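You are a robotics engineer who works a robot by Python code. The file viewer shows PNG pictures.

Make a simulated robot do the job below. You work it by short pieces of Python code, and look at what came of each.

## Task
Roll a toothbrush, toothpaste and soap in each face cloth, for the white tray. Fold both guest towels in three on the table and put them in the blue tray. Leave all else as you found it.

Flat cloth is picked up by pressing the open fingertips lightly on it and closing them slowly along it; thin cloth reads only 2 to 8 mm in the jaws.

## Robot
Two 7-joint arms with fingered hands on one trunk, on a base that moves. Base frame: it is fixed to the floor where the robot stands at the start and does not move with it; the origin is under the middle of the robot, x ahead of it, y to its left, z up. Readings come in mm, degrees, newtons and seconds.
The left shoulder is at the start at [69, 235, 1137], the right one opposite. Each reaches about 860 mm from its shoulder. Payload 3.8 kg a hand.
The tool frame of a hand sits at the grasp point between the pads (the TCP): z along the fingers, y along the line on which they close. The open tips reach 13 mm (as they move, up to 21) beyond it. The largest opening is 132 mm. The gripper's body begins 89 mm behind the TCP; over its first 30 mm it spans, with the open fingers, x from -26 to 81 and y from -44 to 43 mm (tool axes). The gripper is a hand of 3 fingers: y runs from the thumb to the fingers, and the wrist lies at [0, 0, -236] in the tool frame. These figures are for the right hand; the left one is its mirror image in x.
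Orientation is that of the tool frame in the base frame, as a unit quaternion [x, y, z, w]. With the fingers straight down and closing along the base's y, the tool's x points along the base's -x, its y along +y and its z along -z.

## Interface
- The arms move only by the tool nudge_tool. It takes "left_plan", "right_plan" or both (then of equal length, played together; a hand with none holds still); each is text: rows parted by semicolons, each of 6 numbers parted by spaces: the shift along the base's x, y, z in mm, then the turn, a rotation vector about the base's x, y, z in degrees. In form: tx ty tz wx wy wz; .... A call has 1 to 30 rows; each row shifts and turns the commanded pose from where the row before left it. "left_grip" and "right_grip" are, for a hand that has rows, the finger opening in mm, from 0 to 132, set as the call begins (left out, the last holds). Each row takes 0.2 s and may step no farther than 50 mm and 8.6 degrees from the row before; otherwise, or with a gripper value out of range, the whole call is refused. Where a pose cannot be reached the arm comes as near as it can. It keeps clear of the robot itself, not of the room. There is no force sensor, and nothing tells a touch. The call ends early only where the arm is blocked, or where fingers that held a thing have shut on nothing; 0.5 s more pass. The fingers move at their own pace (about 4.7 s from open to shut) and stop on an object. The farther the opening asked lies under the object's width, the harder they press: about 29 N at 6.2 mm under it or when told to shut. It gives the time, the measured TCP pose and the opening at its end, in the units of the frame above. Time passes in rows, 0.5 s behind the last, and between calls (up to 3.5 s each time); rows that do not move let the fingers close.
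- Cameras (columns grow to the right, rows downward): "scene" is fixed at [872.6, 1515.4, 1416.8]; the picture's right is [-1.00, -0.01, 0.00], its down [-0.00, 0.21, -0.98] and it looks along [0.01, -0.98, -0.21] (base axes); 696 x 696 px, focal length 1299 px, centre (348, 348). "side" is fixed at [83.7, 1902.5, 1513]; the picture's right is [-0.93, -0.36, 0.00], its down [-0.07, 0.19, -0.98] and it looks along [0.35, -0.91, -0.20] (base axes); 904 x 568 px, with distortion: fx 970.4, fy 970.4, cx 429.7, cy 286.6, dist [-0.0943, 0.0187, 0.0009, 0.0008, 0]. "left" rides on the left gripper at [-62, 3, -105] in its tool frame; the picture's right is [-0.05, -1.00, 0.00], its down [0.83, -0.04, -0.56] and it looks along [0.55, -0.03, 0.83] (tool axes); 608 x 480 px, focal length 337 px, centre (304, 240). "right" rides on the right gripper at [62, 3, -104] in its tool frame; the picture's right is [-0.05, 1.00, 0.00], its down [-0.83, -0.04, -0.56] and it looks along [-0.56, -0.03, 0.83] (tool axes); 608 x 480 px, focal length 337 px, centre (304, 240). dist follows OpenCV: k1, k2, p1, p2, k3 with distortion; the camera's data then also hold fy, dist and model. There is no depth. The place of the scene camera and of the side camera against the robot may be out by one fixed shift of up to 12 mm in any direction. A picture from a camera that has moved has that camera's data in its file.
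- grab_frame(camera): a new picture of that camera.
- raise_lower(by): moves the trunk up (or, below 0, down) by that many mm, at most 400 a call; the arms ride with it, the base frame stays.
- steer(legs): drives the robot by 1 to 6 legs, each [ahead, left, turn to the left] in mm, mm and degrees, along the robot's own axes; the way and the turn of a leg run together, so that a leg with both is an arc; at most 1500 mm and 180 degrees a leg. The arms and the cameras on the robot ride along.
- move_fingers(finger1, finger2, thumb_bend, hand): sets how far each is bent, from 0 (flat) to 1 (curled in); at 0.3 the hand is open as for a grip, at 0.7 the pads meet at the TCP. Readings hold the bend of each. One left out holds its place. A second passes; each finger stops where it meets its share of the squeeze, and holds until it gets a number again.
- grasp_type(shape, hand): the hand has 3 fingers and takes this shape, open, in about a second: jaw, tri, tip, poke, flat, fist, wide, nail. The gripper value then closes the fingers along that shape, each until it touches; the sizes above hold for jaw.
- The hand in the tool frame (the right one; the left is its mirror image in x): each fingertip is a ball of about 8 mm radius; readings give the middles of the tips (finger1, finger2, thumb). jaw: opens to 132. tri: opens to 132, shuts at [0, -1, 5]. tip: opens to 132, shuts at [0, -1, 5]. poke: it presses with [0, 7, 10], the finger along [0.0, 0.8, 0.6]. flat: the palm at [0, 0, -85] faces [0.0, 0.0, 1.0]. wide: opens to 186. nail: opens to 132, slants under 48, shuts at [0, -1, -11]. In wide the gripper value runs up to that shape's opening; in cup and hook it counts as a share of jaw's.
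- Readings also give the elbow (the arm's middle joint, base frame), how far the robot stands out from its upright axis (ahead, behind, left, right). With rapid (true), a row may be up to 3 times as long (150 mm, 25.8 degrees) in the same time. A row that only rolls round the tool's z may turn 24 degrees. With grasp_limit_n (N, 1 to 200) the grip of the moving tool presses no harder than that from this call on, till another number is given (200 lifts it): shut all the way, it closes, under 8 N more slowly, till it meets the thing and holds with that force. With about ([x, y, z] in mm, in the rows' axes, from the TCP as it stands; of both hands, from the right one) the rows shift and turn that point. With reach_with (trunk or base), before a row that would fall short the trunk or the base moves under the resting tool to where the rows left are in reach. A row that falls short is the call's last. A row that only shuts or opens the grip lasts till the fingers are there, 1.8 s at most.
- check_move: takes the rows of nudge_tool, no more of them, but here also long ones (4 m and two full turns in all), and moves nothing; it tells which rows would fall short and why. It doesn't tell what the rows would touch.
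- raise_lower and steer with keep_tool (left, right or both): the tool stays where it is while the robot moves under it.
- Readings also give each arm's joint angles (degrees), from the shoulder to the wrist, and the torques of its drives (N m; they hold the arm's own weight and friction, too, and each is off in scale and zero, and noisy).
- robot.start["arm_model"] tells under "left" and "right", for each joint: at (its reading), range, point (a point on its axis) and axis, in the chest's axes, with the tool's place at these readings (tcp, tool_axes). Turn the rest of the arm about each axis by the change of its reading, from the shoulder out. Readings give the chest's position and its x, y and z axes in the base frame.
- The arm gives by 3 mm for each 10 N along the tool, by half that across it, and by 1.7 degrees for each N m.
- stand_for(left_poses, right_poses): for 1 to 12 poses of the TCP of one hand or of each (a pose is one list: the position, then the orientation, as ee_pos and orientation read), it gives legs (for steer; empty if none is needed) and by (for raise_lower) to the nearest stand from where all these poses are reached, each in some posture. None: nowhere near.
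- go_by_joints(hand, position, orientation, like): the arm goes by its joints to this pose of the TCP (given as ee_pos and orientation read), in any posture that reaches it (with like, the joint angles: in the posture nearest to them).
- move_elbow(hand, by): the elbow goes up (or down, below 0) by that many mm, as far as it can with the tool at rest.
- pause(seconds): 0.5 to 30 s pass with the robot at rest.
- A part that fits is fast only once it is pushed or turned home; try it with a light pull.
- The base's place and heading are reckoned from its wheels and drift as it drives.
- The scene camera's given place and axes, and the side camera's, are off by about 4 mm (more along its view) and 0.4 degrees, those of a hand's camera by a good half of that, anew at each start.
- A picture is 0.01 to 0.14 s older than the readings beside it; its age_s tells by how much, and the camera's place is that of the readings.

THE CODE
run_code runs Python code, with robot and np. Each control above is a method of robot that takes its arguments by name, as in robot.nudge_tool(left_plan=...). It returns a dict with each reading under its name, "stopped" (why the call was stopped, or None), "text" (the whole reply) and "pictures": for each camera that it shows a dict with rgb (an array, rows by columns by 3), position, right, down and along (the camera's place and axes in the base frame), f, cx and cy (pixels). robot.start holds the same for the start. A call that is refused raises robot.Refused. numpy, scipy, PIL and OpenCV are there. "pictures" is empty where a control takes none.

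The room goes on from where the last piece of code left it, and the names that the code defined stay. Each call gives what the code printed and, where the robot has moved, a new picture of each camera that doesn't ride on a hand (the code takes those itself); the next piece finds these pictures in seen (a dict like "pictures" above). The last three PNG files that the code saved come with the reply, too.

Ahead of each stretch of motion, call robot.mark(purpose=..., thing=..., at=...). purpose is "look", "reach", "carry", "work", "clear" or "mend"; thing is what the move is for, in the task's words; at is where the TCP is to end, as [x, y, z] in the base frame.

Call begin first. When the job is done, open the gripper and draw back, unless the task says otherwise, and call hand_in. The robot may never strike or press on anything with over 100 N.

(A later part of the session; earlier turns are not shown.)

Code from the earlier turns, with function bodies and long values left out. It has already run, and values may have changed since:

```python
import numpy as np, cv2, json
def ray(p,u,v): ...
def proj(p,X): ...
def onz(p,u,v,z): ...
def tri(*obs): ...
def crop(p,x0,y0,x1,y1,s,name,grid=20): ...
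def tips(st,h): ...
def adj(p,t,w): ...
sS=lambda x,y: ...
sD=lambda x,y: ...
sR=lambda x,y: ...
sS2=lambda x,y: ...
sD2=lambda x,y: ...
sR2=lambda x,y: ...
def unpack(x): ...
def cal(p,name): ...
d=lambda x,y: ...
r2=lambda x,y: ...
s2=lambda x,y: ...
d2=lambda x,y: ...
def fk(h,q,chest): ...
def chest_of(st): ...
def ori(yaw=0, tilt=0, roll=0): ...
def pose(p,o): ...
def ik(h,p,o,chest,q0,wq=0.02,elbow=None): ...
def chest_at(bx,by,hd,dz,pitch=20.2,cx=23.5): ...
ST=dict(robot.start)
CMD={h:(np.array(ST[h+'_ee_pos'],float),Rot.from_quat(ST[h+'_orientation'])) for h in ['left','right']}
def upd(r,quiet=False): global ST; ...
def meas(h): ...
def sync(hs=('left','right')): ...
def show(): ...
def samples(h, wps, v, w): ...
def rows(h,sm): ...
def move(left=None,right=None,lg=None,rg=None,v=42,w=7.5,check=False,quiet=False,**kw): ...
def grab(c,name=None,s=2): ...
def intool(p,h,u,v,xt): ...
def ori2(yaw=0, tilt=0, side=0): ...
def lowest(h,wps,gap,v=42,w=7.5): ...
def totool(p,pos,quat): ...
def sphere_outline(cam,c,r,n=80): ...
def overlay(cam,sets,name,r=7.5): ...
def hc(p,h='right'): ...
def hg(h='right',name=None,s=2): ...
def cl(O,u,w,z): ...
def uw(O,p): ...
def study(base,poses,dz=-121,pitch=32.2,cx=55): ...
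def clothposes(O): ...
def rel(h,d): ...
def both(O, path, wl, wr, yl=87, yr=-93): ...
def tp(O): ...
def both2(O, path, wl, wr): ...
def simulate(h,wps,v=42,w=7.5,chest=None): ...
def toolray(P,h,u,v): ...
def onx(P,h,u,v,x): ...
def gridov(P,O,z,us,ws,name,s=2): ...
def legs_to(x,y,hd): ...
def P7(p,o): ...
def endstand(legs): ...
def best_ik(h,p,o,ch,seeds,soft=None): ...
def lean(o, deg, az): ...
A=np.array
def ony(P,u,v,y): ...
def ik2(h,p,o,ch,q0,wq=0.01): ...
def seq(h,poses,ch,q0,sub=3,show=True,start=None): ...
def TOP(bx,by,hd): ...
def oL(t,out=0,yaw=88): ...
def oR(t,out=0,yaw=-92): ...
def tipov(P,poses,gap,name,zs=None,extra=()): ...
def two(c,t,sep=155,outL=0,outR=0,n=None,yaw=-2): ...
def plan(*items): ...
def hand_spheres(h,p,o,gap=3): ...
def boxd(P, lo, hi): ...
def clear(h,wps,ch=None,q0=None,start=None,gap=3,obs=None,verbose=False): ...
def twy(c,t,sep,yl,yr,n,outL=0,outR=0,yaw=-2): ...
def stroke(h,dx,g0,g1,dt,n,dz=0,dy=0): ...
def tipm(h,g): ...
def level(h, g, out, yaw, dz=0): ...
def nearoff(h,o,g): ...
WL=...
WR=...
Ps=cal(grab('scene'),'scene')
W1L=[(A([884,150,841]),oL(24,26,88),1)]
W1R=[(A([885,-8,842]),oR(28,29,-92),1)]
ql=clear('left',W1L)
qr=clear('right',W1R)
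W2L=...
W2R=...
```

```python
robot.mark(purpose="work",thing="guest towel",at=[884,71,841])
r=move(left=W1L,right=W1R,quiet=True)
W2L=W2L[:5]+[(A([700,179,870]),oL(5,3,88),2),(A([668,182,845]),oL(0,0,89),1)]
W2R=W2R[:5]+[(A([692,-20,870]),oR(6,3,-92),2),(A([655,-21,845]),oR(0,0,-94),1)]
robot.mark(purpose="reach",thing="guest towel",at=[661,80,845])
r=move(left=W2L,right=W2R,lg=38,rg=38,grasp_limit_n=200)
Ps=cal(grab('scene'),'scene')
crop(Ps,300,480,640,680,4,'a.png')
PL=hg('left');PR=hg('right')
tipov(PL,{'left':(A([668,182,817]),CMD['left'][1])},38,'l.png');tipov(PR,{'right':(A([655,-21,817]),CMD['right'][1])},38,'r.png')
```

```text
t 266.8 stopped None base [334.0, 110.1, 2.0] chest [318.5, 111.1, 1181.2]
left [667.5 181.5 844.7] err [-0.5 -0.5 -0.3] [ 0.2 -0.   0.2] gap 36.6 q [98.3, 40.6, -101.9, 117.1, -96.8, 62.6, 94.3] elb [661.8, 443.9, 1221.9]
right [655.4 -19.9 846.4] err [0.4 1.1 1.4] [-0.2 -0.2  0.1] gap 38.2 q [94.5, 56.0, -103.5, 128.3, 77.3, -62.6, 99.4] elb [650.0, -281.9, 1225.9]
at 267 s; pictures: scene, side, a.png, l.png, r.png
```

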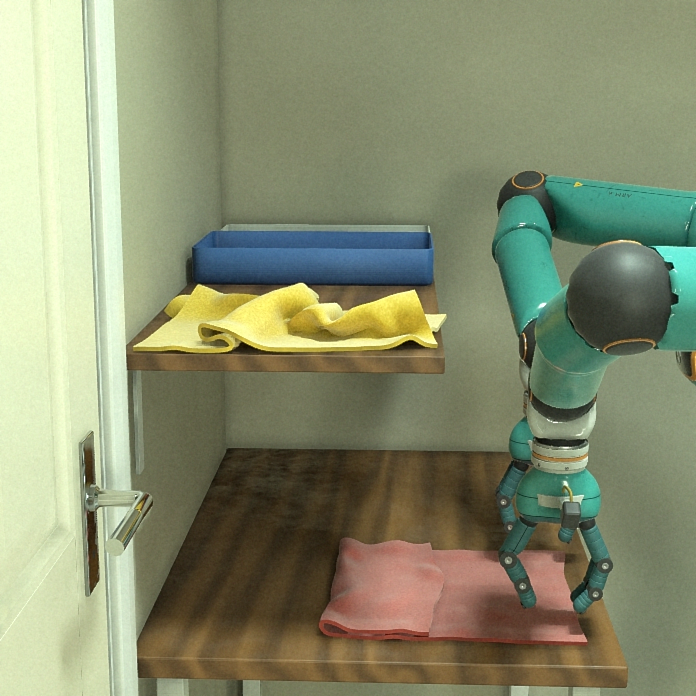

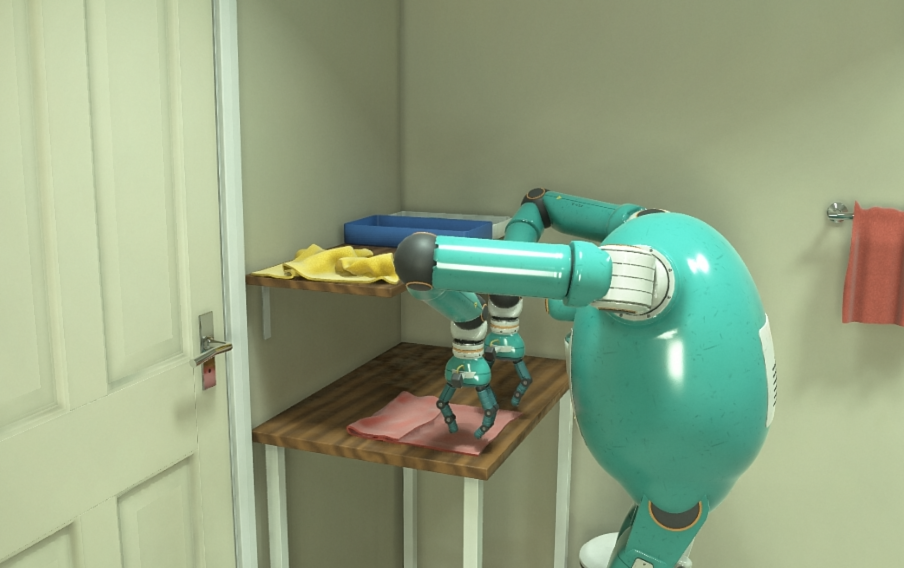

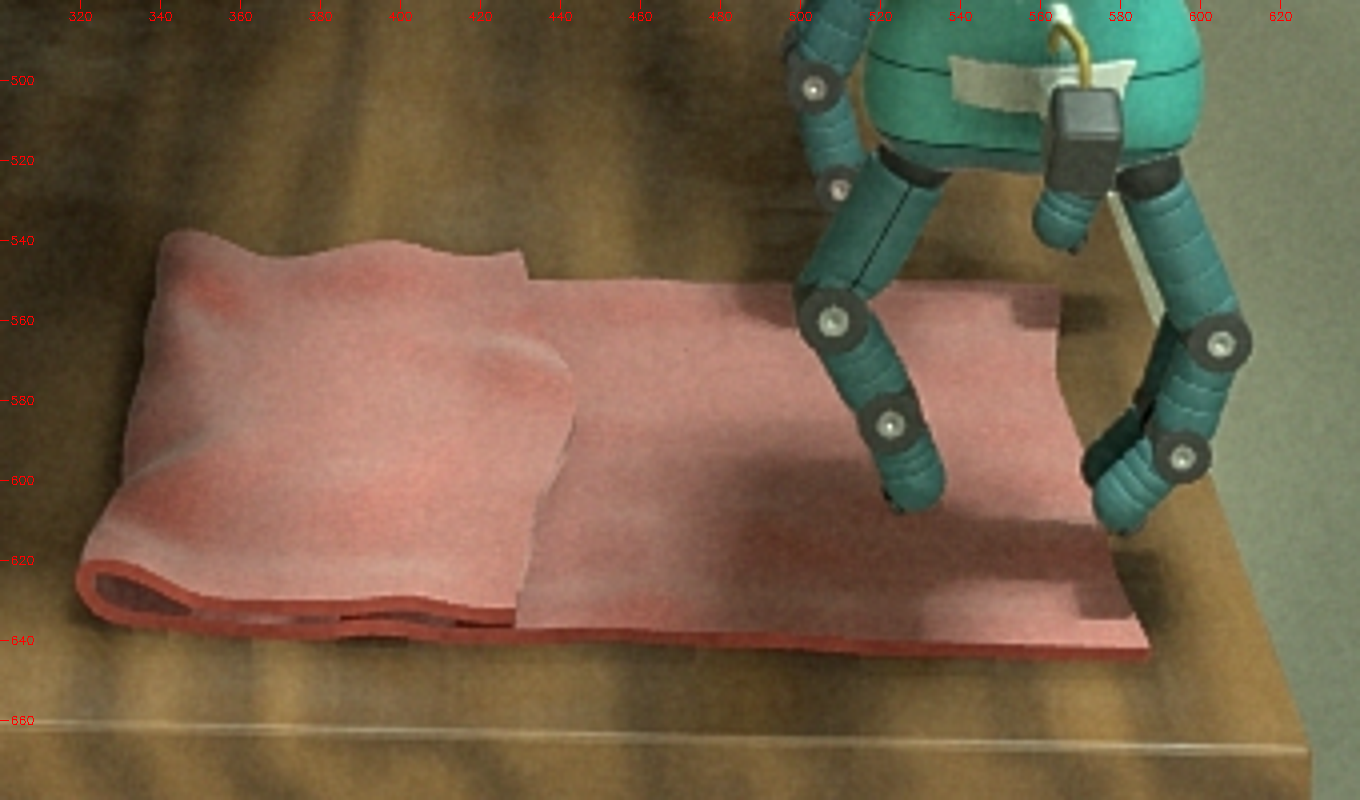

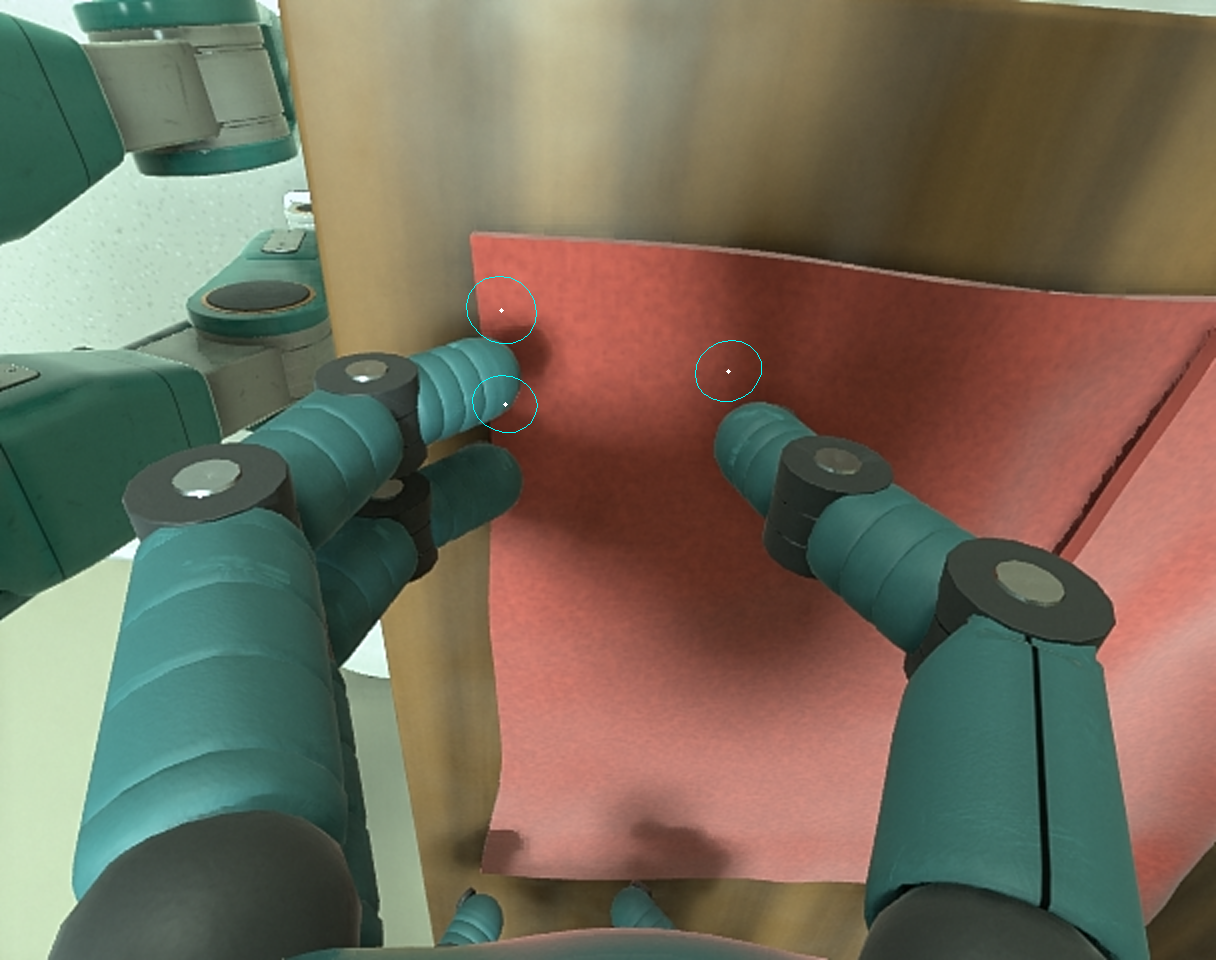

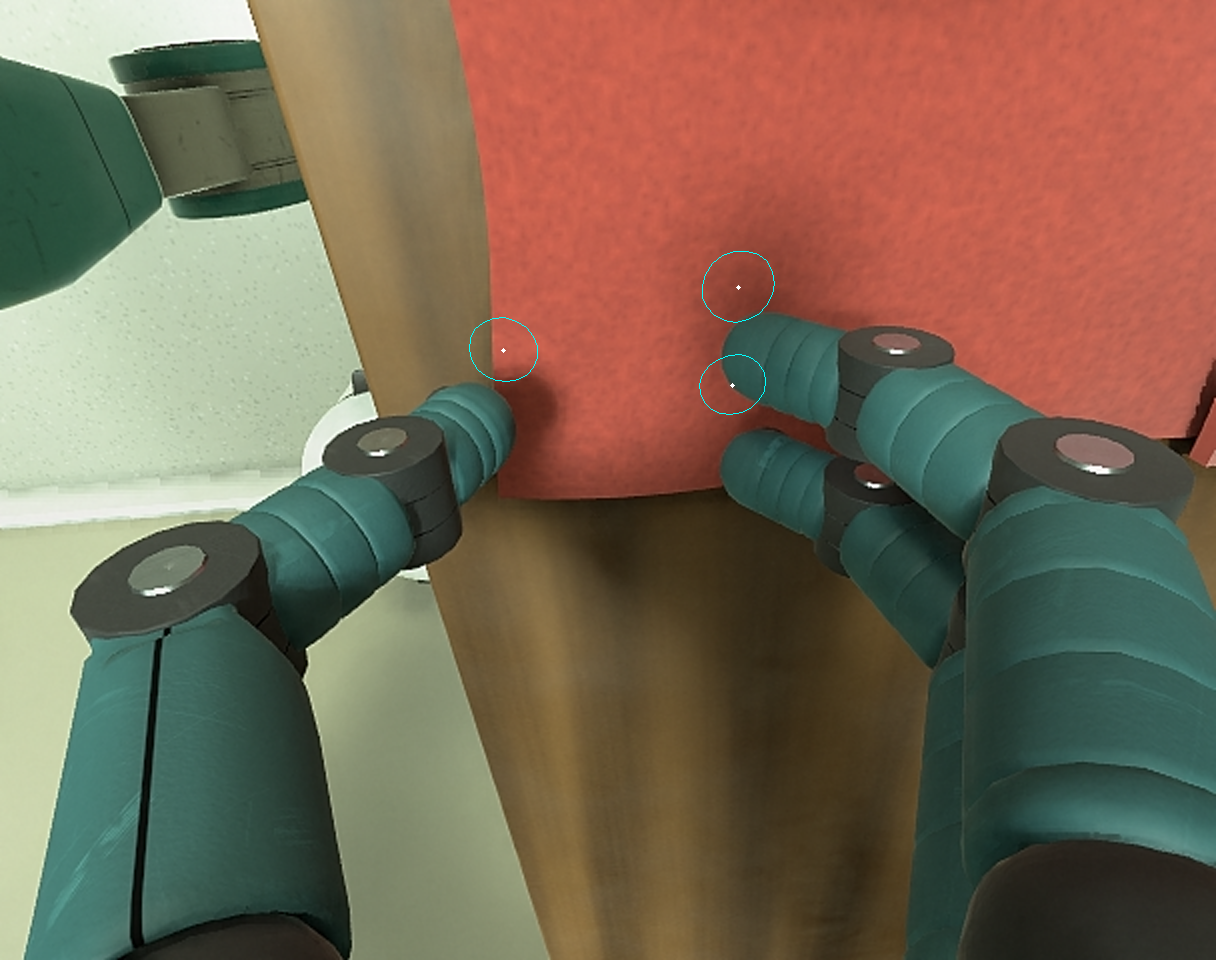

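```python
print('apex',np.round(ony(Ps,319,626,200)),np.round(onz(Ps,339,548,813)),np.round(onz(Ps,331,592,813)),'flap edge',[np.round(onz(Ps,*uv,809)) for uv in [(429,632),(435,603),(443,577),(431,545)]])
robot.mark(purpose="reach",thing="guest towel",at=[662,80,815])
ol=CMD['left'][1];orr=CMD['right'][1]
r=move(left=[(A([667,180,822]),ol,1),(A([667,180,814.5]),ol,2)],right=[(A([656,-22,822]),orr,1),(A([656,-22,814]),orr,2)])
for h in ('left','right'): print(h,np.round(tips(ST,h),1))
```

```text
apex [928. 200. 815.] [912. -43. 813.] [918. 100. 813.] flap edge [array([808., 200., 809.]), array([797., 121., 809.]), array([784.,  42., 809.]), array([793., -66., 809.])]
t 267.9 stopped None base [334.0, 110.1, 2.0] chest [317.4, 111.1, 1181.6]
left [667.  179.6 816. ] err [ 0.  -0.4  1.5] [0.1 0.1 0. ] gap 37.2 q [95.1, 38.3, -103.5, 114.4, -100.1, 61.1, 94.6] elb [664.0, 438.0, 1201.1]
right [656.9 -20.7 816.3] err [0.9 1.3 2.3] [-0.2 -0.2  0.2] gap 38.8 q [91.5, 53.7, -105.8, 125.4, 73.2, -60.3, 99.9] elb [654.1, -276.0, 1208.1]
left [[640.5 191.9 811.2]
 [639.8 168.7 810.8]
 [694.5 178.9 812.5]]
right [[684.7  -9.9 811.1]
 [683.2 -34.6 811.2]
 [629.1 -19.1 812.3]]
at 268 s; pictures: scene, side
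```

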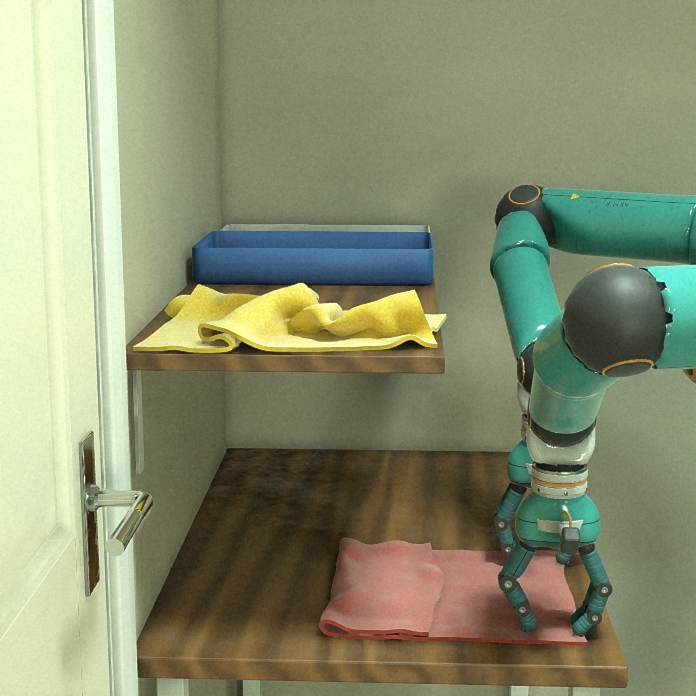

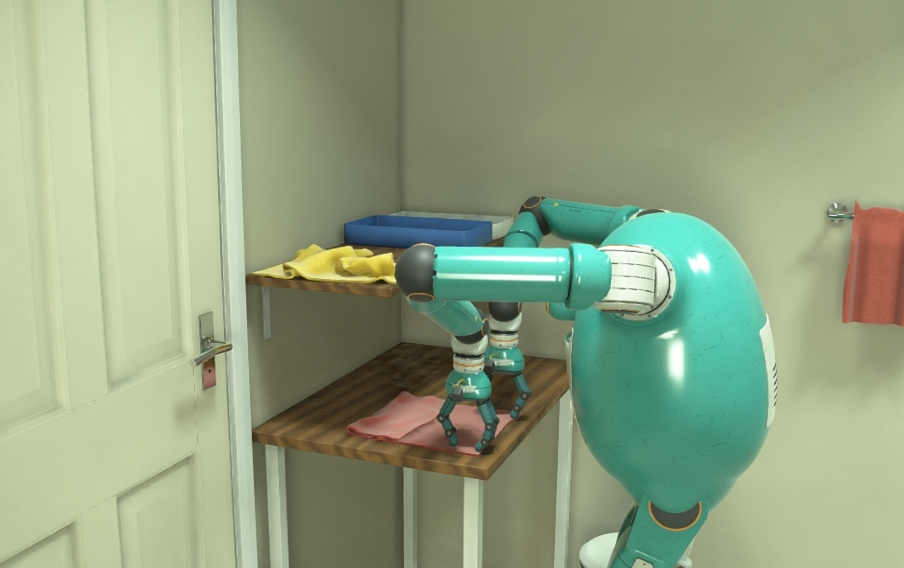

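```python
ol2=lean(ol,-1.2,178);or2=lean(orr,1.0,178)
r=move(left=[(A([667,180,813.3]),ol2,1),(A([667,180,813.3]),ol2,8)],right=[(A([656,-22,812.8]),or2,1),(A([656,-22,812.8]),or2,8)],lg=0,rg=0,grasp_limit_n=7.8)
for h in ('left','right'): print(h,np.round(tips(ST,h),1),ST[h+'_bend'])
Ps=cal(grab('scene'),'scene')
crop(Ps,300,480,640,680,4,'a.png')
PL=hg('left','l.png');PR=hg('right','r.png')
```

```text
t 270.2 stopped None base [334.0, 110.1, 2.0] chest [317.3, 111.2, 1181.4]
left [665.4 178.9 816.6] err [-1.6 -1.1  3.3] [0.1 0.  0. ] gap 3.7 q [95.0, 38.3, -103.1, 113.8, -98.5, 61.1, 93.2] elb [664.0, 439.1, 1200.0]
right [656.9 -19.7 817.3] err [0.9 2.3 4.5] [ 0.1 -0.1  0.2] gap 2.4 q [91.5, 53.7, -105.7, 126.0, 72.0, -60.6, 101.0] elb [654.1, -276.0, 1206.9]
left [[655.5 190.7 810.6]
 [660.  166.9 810.2]
 [682.8 178.8 812.1]] [0.69, 0.71, 0.66]
right [[668.6  -8.4 812.6]
 [664.9 -31.8 811.7]
 [646.2 -18.6 812.9]] [0.68, 0.69, 0.69]
at 271 s; pictures: scene, side, a.png, l.png, r.png
```

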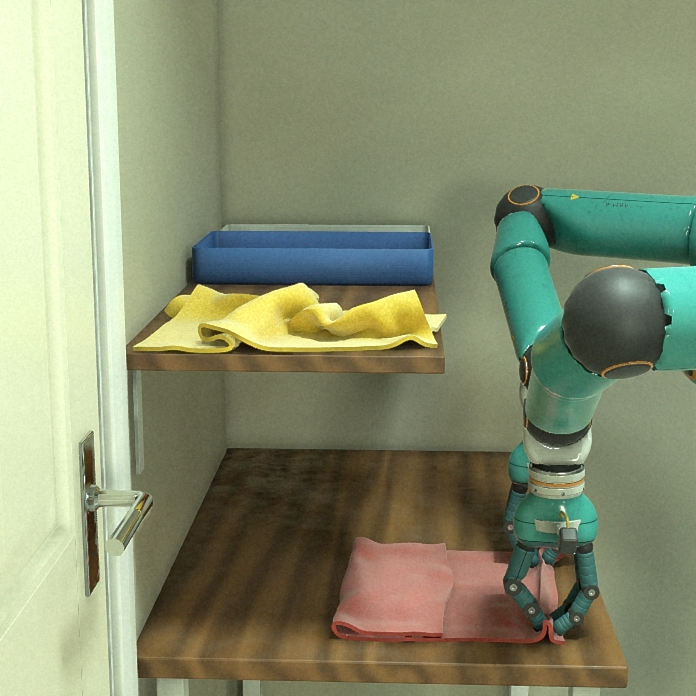

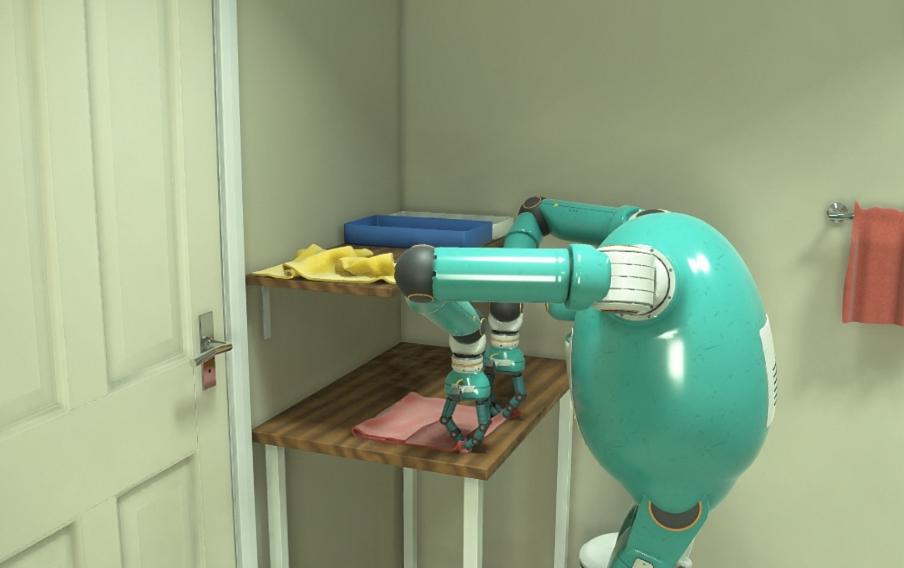

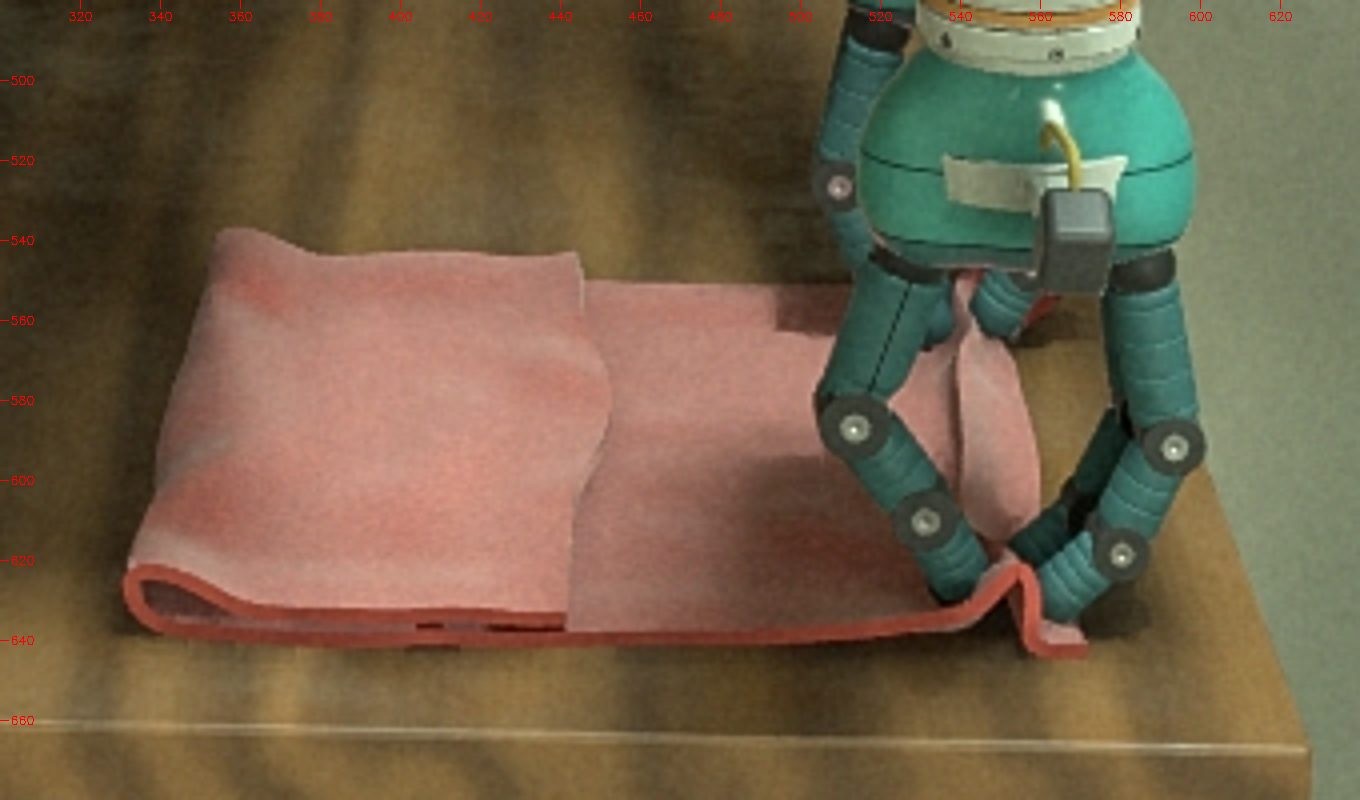

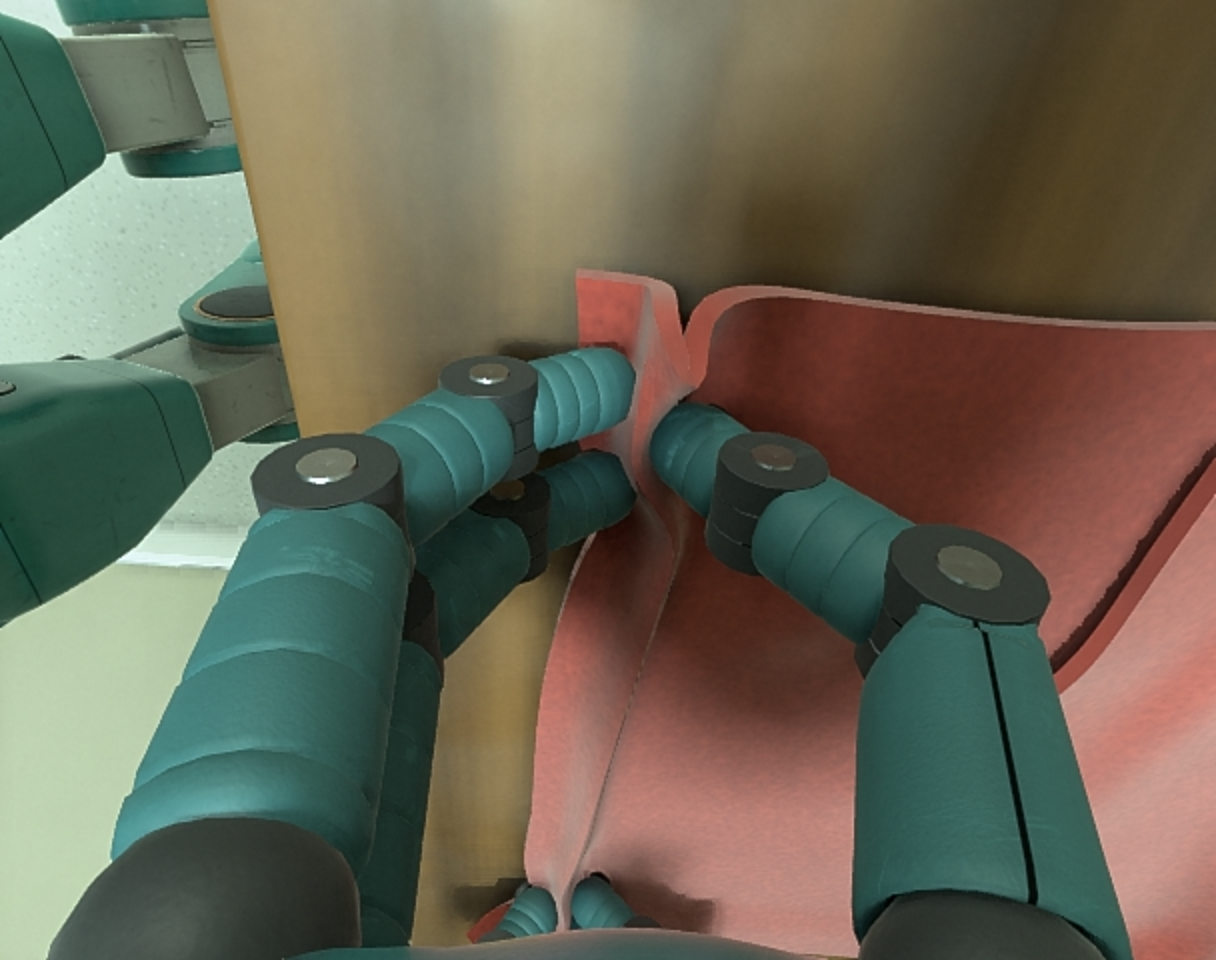

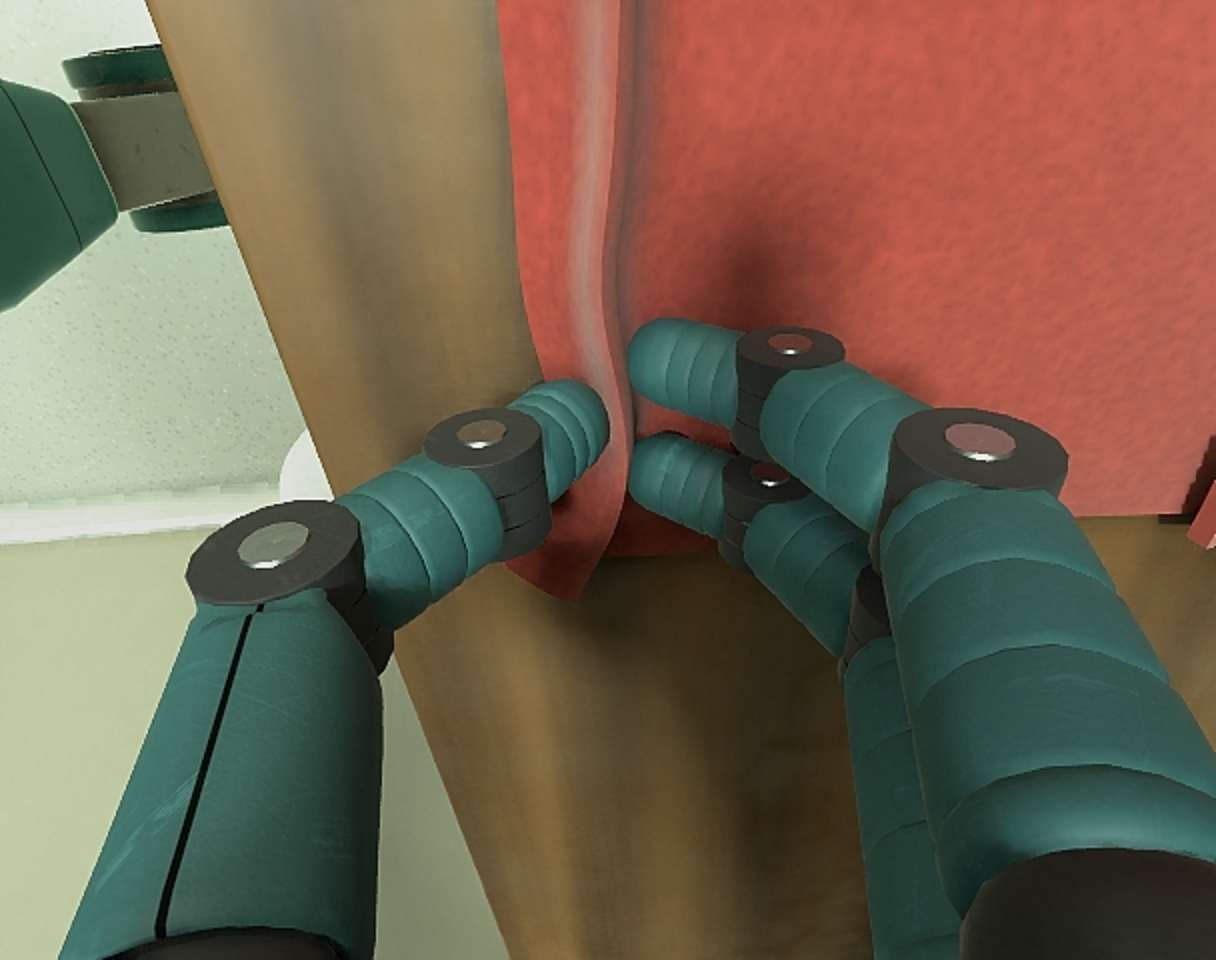

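```python
def arc2(xl,xr,yl,yr,z,t,outl,outr=0): return (A([xl,yl,z]),oL(t,outl,89),1),(A([xr,yr,z]),oR(t,outr,-94),1)
k=plan(arc2(668,657,180,-22,828,0,0),arc2(682,669,179,-22,856,5,0),arc2(712,696,178,-23,882,11,1),arc2(752,733,177,-25,895,17,3),arc2(794,772,176,-26,892,22,5),arc2(828,804,175,-28,874,24,7),arc2(850,826,174,-29,850,22,8))
for h in ('left','right'): clear(h,k[h]+[(k[h][-1][0]+[8,0,-12],k[h][-1][1],1)])
```

```text
l [668. 180. 828.] step 15/1.2 e 0.0 m 29 [  96.   39. -103.  115.  -99.   62.   94.] el [ 662.  441. 1209.] {'table': 14}
  l [682. 179. 856.] step 31/5.0 e 0.0 m 25 [ 100.   41. -102.  119. -101.   63.   98.] el [ 660.  444. 1231.] {'table': 41}
  l [712. 178. 882.] step 40/6.1 e 0.0 m 25 [ 102.   43. -101.  119. -105.   63.   98.] el [ 655.  451. 1248.] {}
  l [752. 177. 895.] step 42/6.4 e 0.0 m 27 [ 102.   45. -100.  117. -110.   61.   97.] el [ 652.  458. 1252.] {}
  l [794. 176. 892.] step 42/5.4 e 0.0 m 31 [ 101.   45. -101.  113. -115.   58.   95.] el [ 652.  462. 1244.] {}
  l [828. 175. 874.] step 38/2.9 e 0.0 m 38 [  98.   44. -102.  106. -118.   53.   92.] el [ 655.  460. 1227.] {'shelf': 30}
  l [850. 174. 850.] step 33/2.2 e 0.0 m 45 [  96.   41. -102.   98. -114.   49.   85.] el [ 659.  452. 1209.] {'shelf': 19, 'table': 31}
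  l [858. 174. 838.] step 14/0.0 e 0.0 m 45 [  94.   40. -102.   95. -114.   47.   84.] el [ 661.  447. 1200.] {'shelf': 20, 'table': 19}
  r [657. -22. 828.] step 15/1.0 e 0.0 m 18 [  93.   55. -105.  126.   75.  -61.   99.] el [ 651. -280. 1216.] {'table': 14}
  r [669. -22. 856.] step 30/5.0 e 0.0 m 14 [  96.   57. -104.  130.   73.  -63.  103.] el [ 647. -283. 1236.] {'table': 41}
  r [696. -23. 882.] step 37/6.0 e 0.0 m 13 [ 100.   58. -104.  131.   70.  -64.  104.] el [ 643. -285. 1256.] {}
  r [733. -25. 895.] step 39/6.0 e 0.0 m 15 [ 101.   59. -104.  129.   66.  -64.  104.] el [ 641. -285. 1263.] {}
  r [772. -26. 892.] step 39/5.0 e 0.0 m 20 [ 101.   58. -105.  124.   61.  -63.  104.] el [ 644. -281. 1257.] {}
  r [804. -28. 874.] step 37/2.0 e 0.0 m 26 [  98.   56. -106.  118.   58.  -61.  102.] el [ 650. -275. 1243.] {}
  r [826. -29. 850.] step 33/2.0 e 0.0 m 34 [  96.   53. -106.  110.   61.  -57.   96.] el [ 657. -266. 1229.] {'shelf': 30, 'table': 33}
  r [834. -29. 838.] step 14/0.0 e 0.0 m 36 [  95.   52. -106.  108.   60.  -56.   96.] el [ 660. -262. 1220.] {'shelf': 27, 'table': 21}
at 271 s; pictures: none, as the robot has not moved
```

```python
robot.mark(purpose="work",thing="guest towel",at=[838,73,850])
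r=move(**k)
Ps=cal(grab('scene'),'scene')
crop(Ps,300,480,540,680,5,'a.png')
PL=hg('left','l.png');PR=hg('right','r.png')
```

```text
t 272.6 stopped None base [334.0, 110.1, 2.0] chest [318.6, 111.0, 1181.2]
left [850.6 173.3 851. ] err [ 0.6 -0.7  1. ] [-0.   0.   0.1] gap 3.4 q [96.3, 41.1, -102.4, 98.0, -113.2, 48.2, 85.4] elb [660.0, 449.9, 1212.1]
right [827.7 -27.4 852.2] err [1.7 1.6 2.2] [-0.2 -0.2  0.1] gap 2.0 q [95.5, 53.2, -104.8, 110.6, 60.6, -58.1, 96.1] elb [658.1, -267.1, 1225.8]
at 273 s; pictures: scene, side, a.png, l.png, r.png
```

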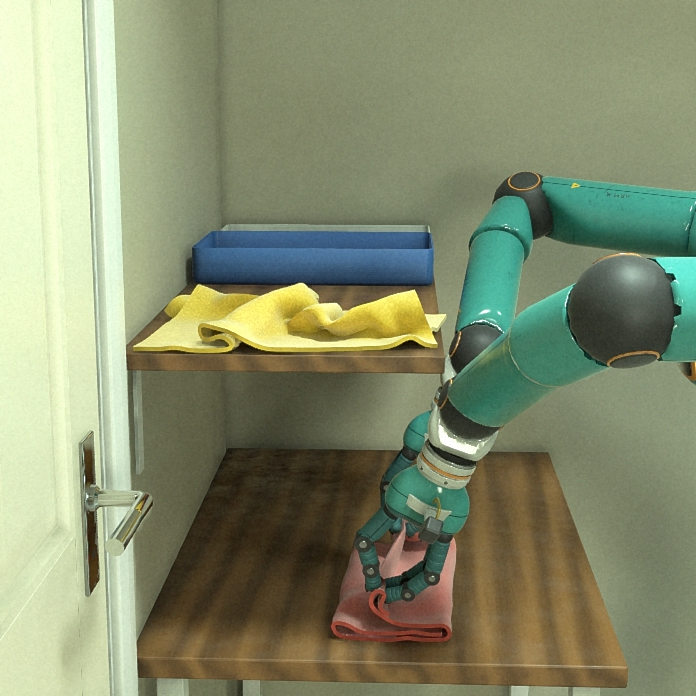

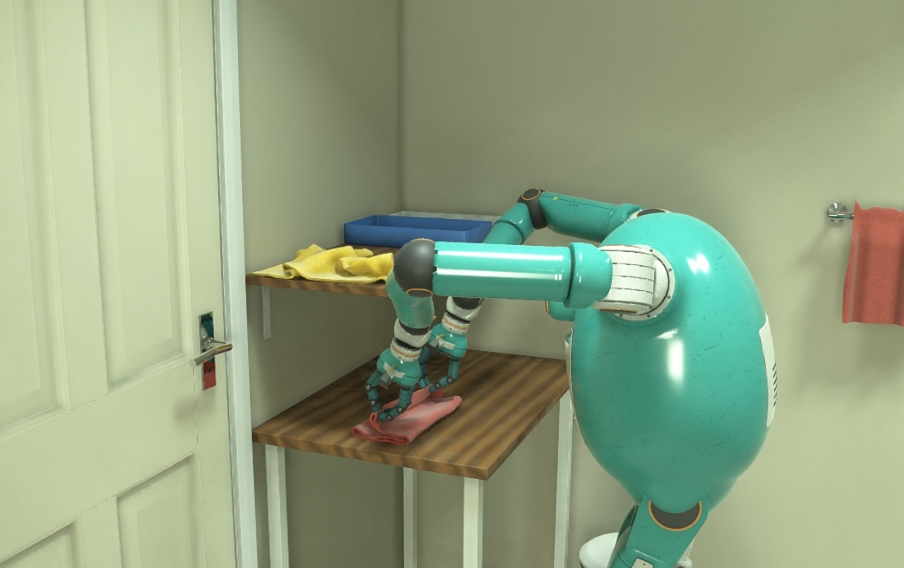

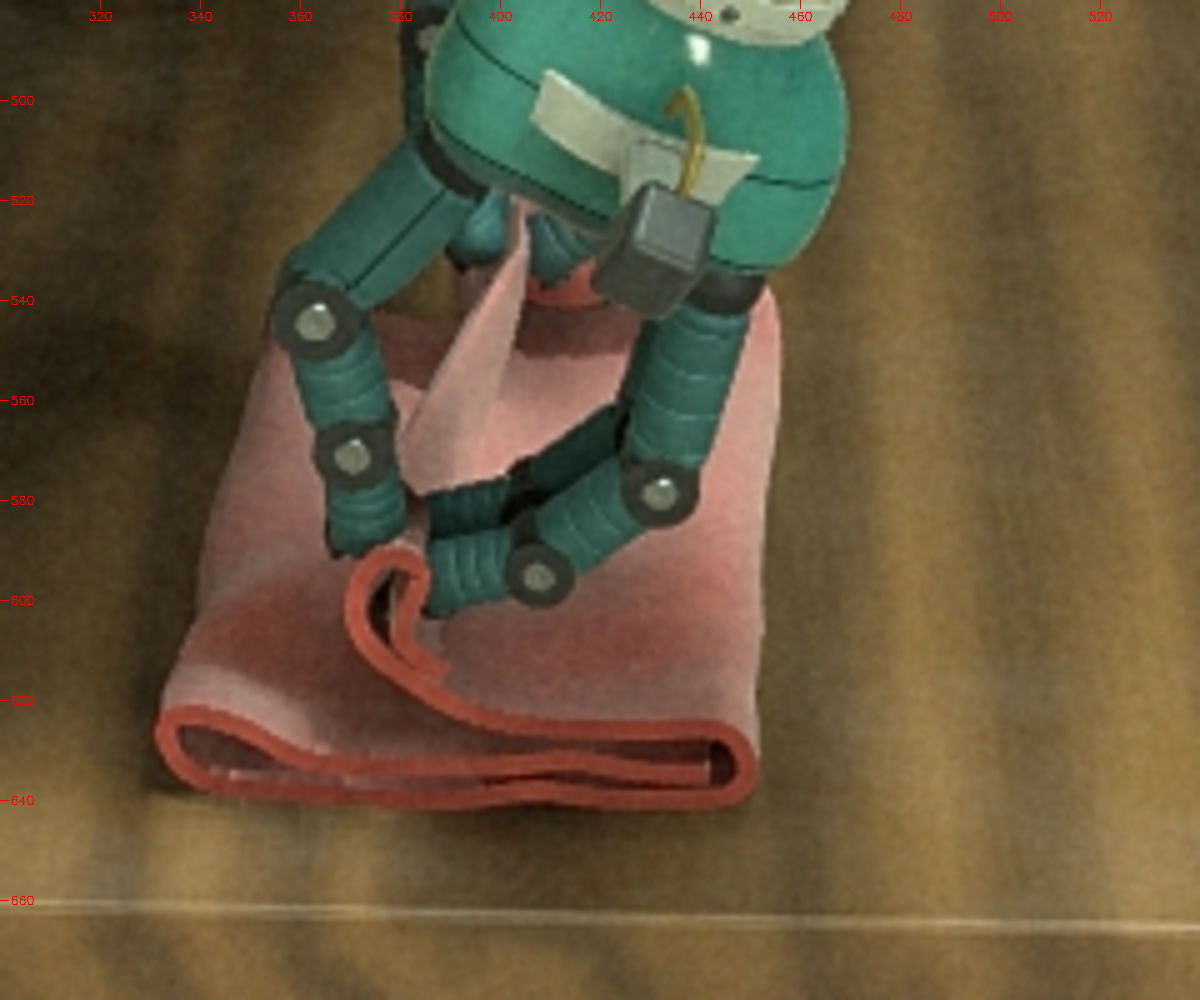

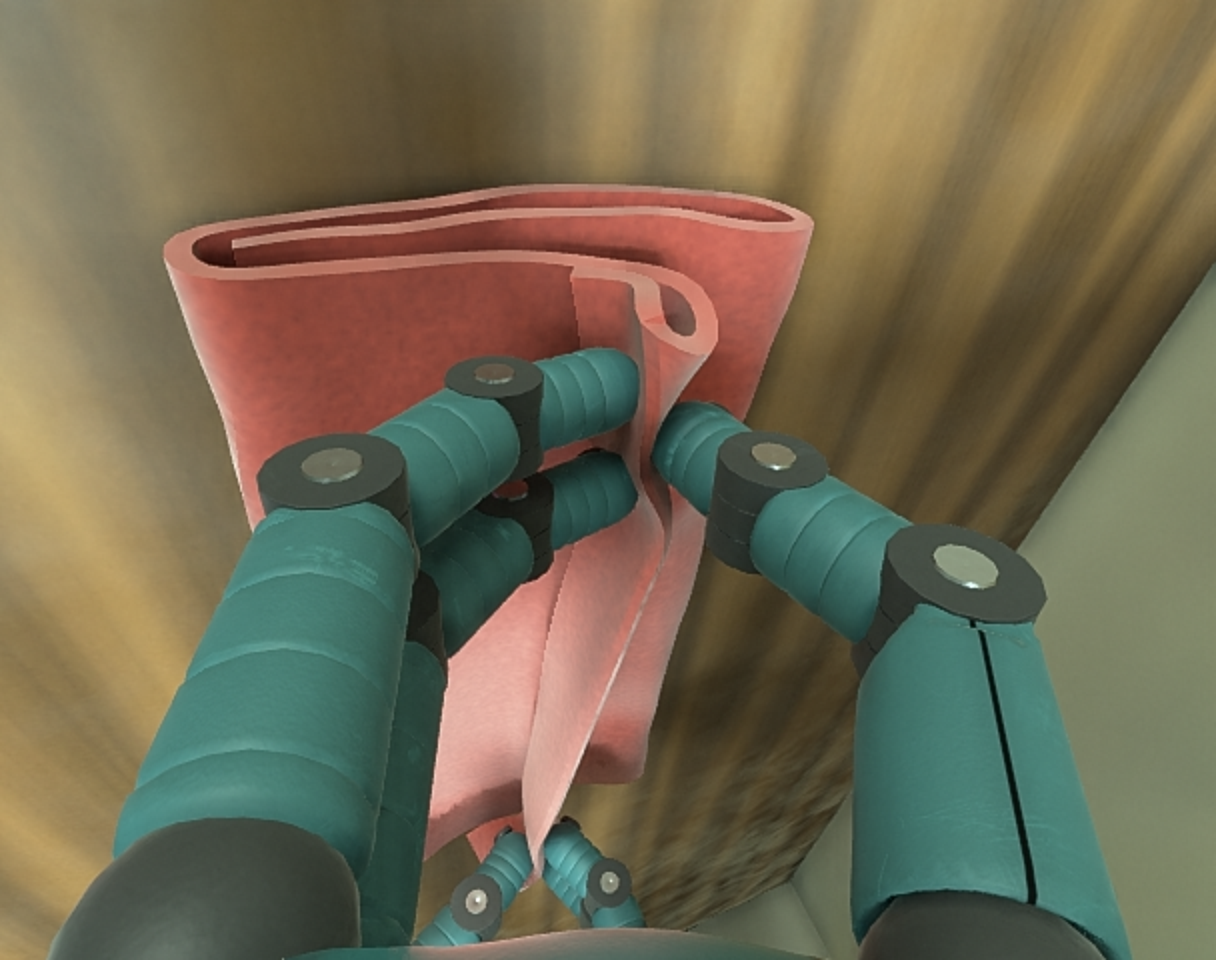

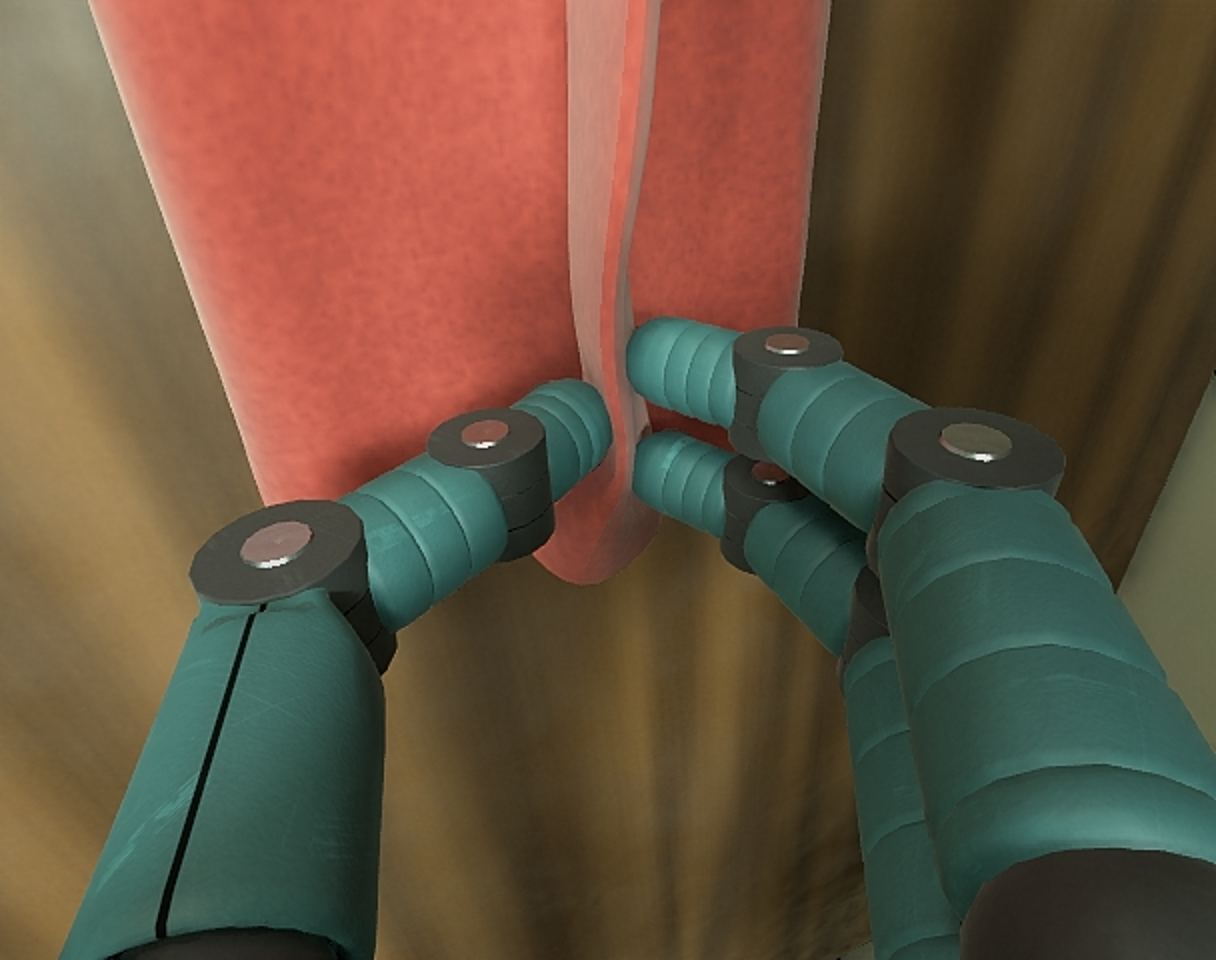

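```python
k=plan(arc2(841,822,174,-29,852,20,8),arc2(833,818,174,-29,849,19,8))
robot.mark(purpose="work",thing="guest towel",at=[826,73,849])
r=move(**k)
Ps=cal(grab('scene'),'scene')
crop(Ps,300,480,540,680,5,'a.png')
PL=hg('left','l.png');PR=hg('right','r.png')
```

```text
t 273.6 stopped None base [334.0, 110.1, 2.0] chest [318.5, 111.1, 1181.2]
left [832.5 173.7 848.9] err [-0.5 -0.3 -0.1] [ 0.2 -0.1 -0.1] gap 3.2 q [96.4, 41.5, -102.2, 99.7, -110.3, 49.5, 84.5] elb [660.0, 452.1, 1213.0]
right [818.3 -27.8 850.1] err [0.3 1.2 1.1] [0.1 0.1 0.2] gap 2.0 q [95.5, 53.5, -104.5, 110.1, 65.1, -57.6, 93.0] elb [657.0, -269.1, 1226.9]
at 274 s; pictures: scene, side, a.png, l.png, r.png
```

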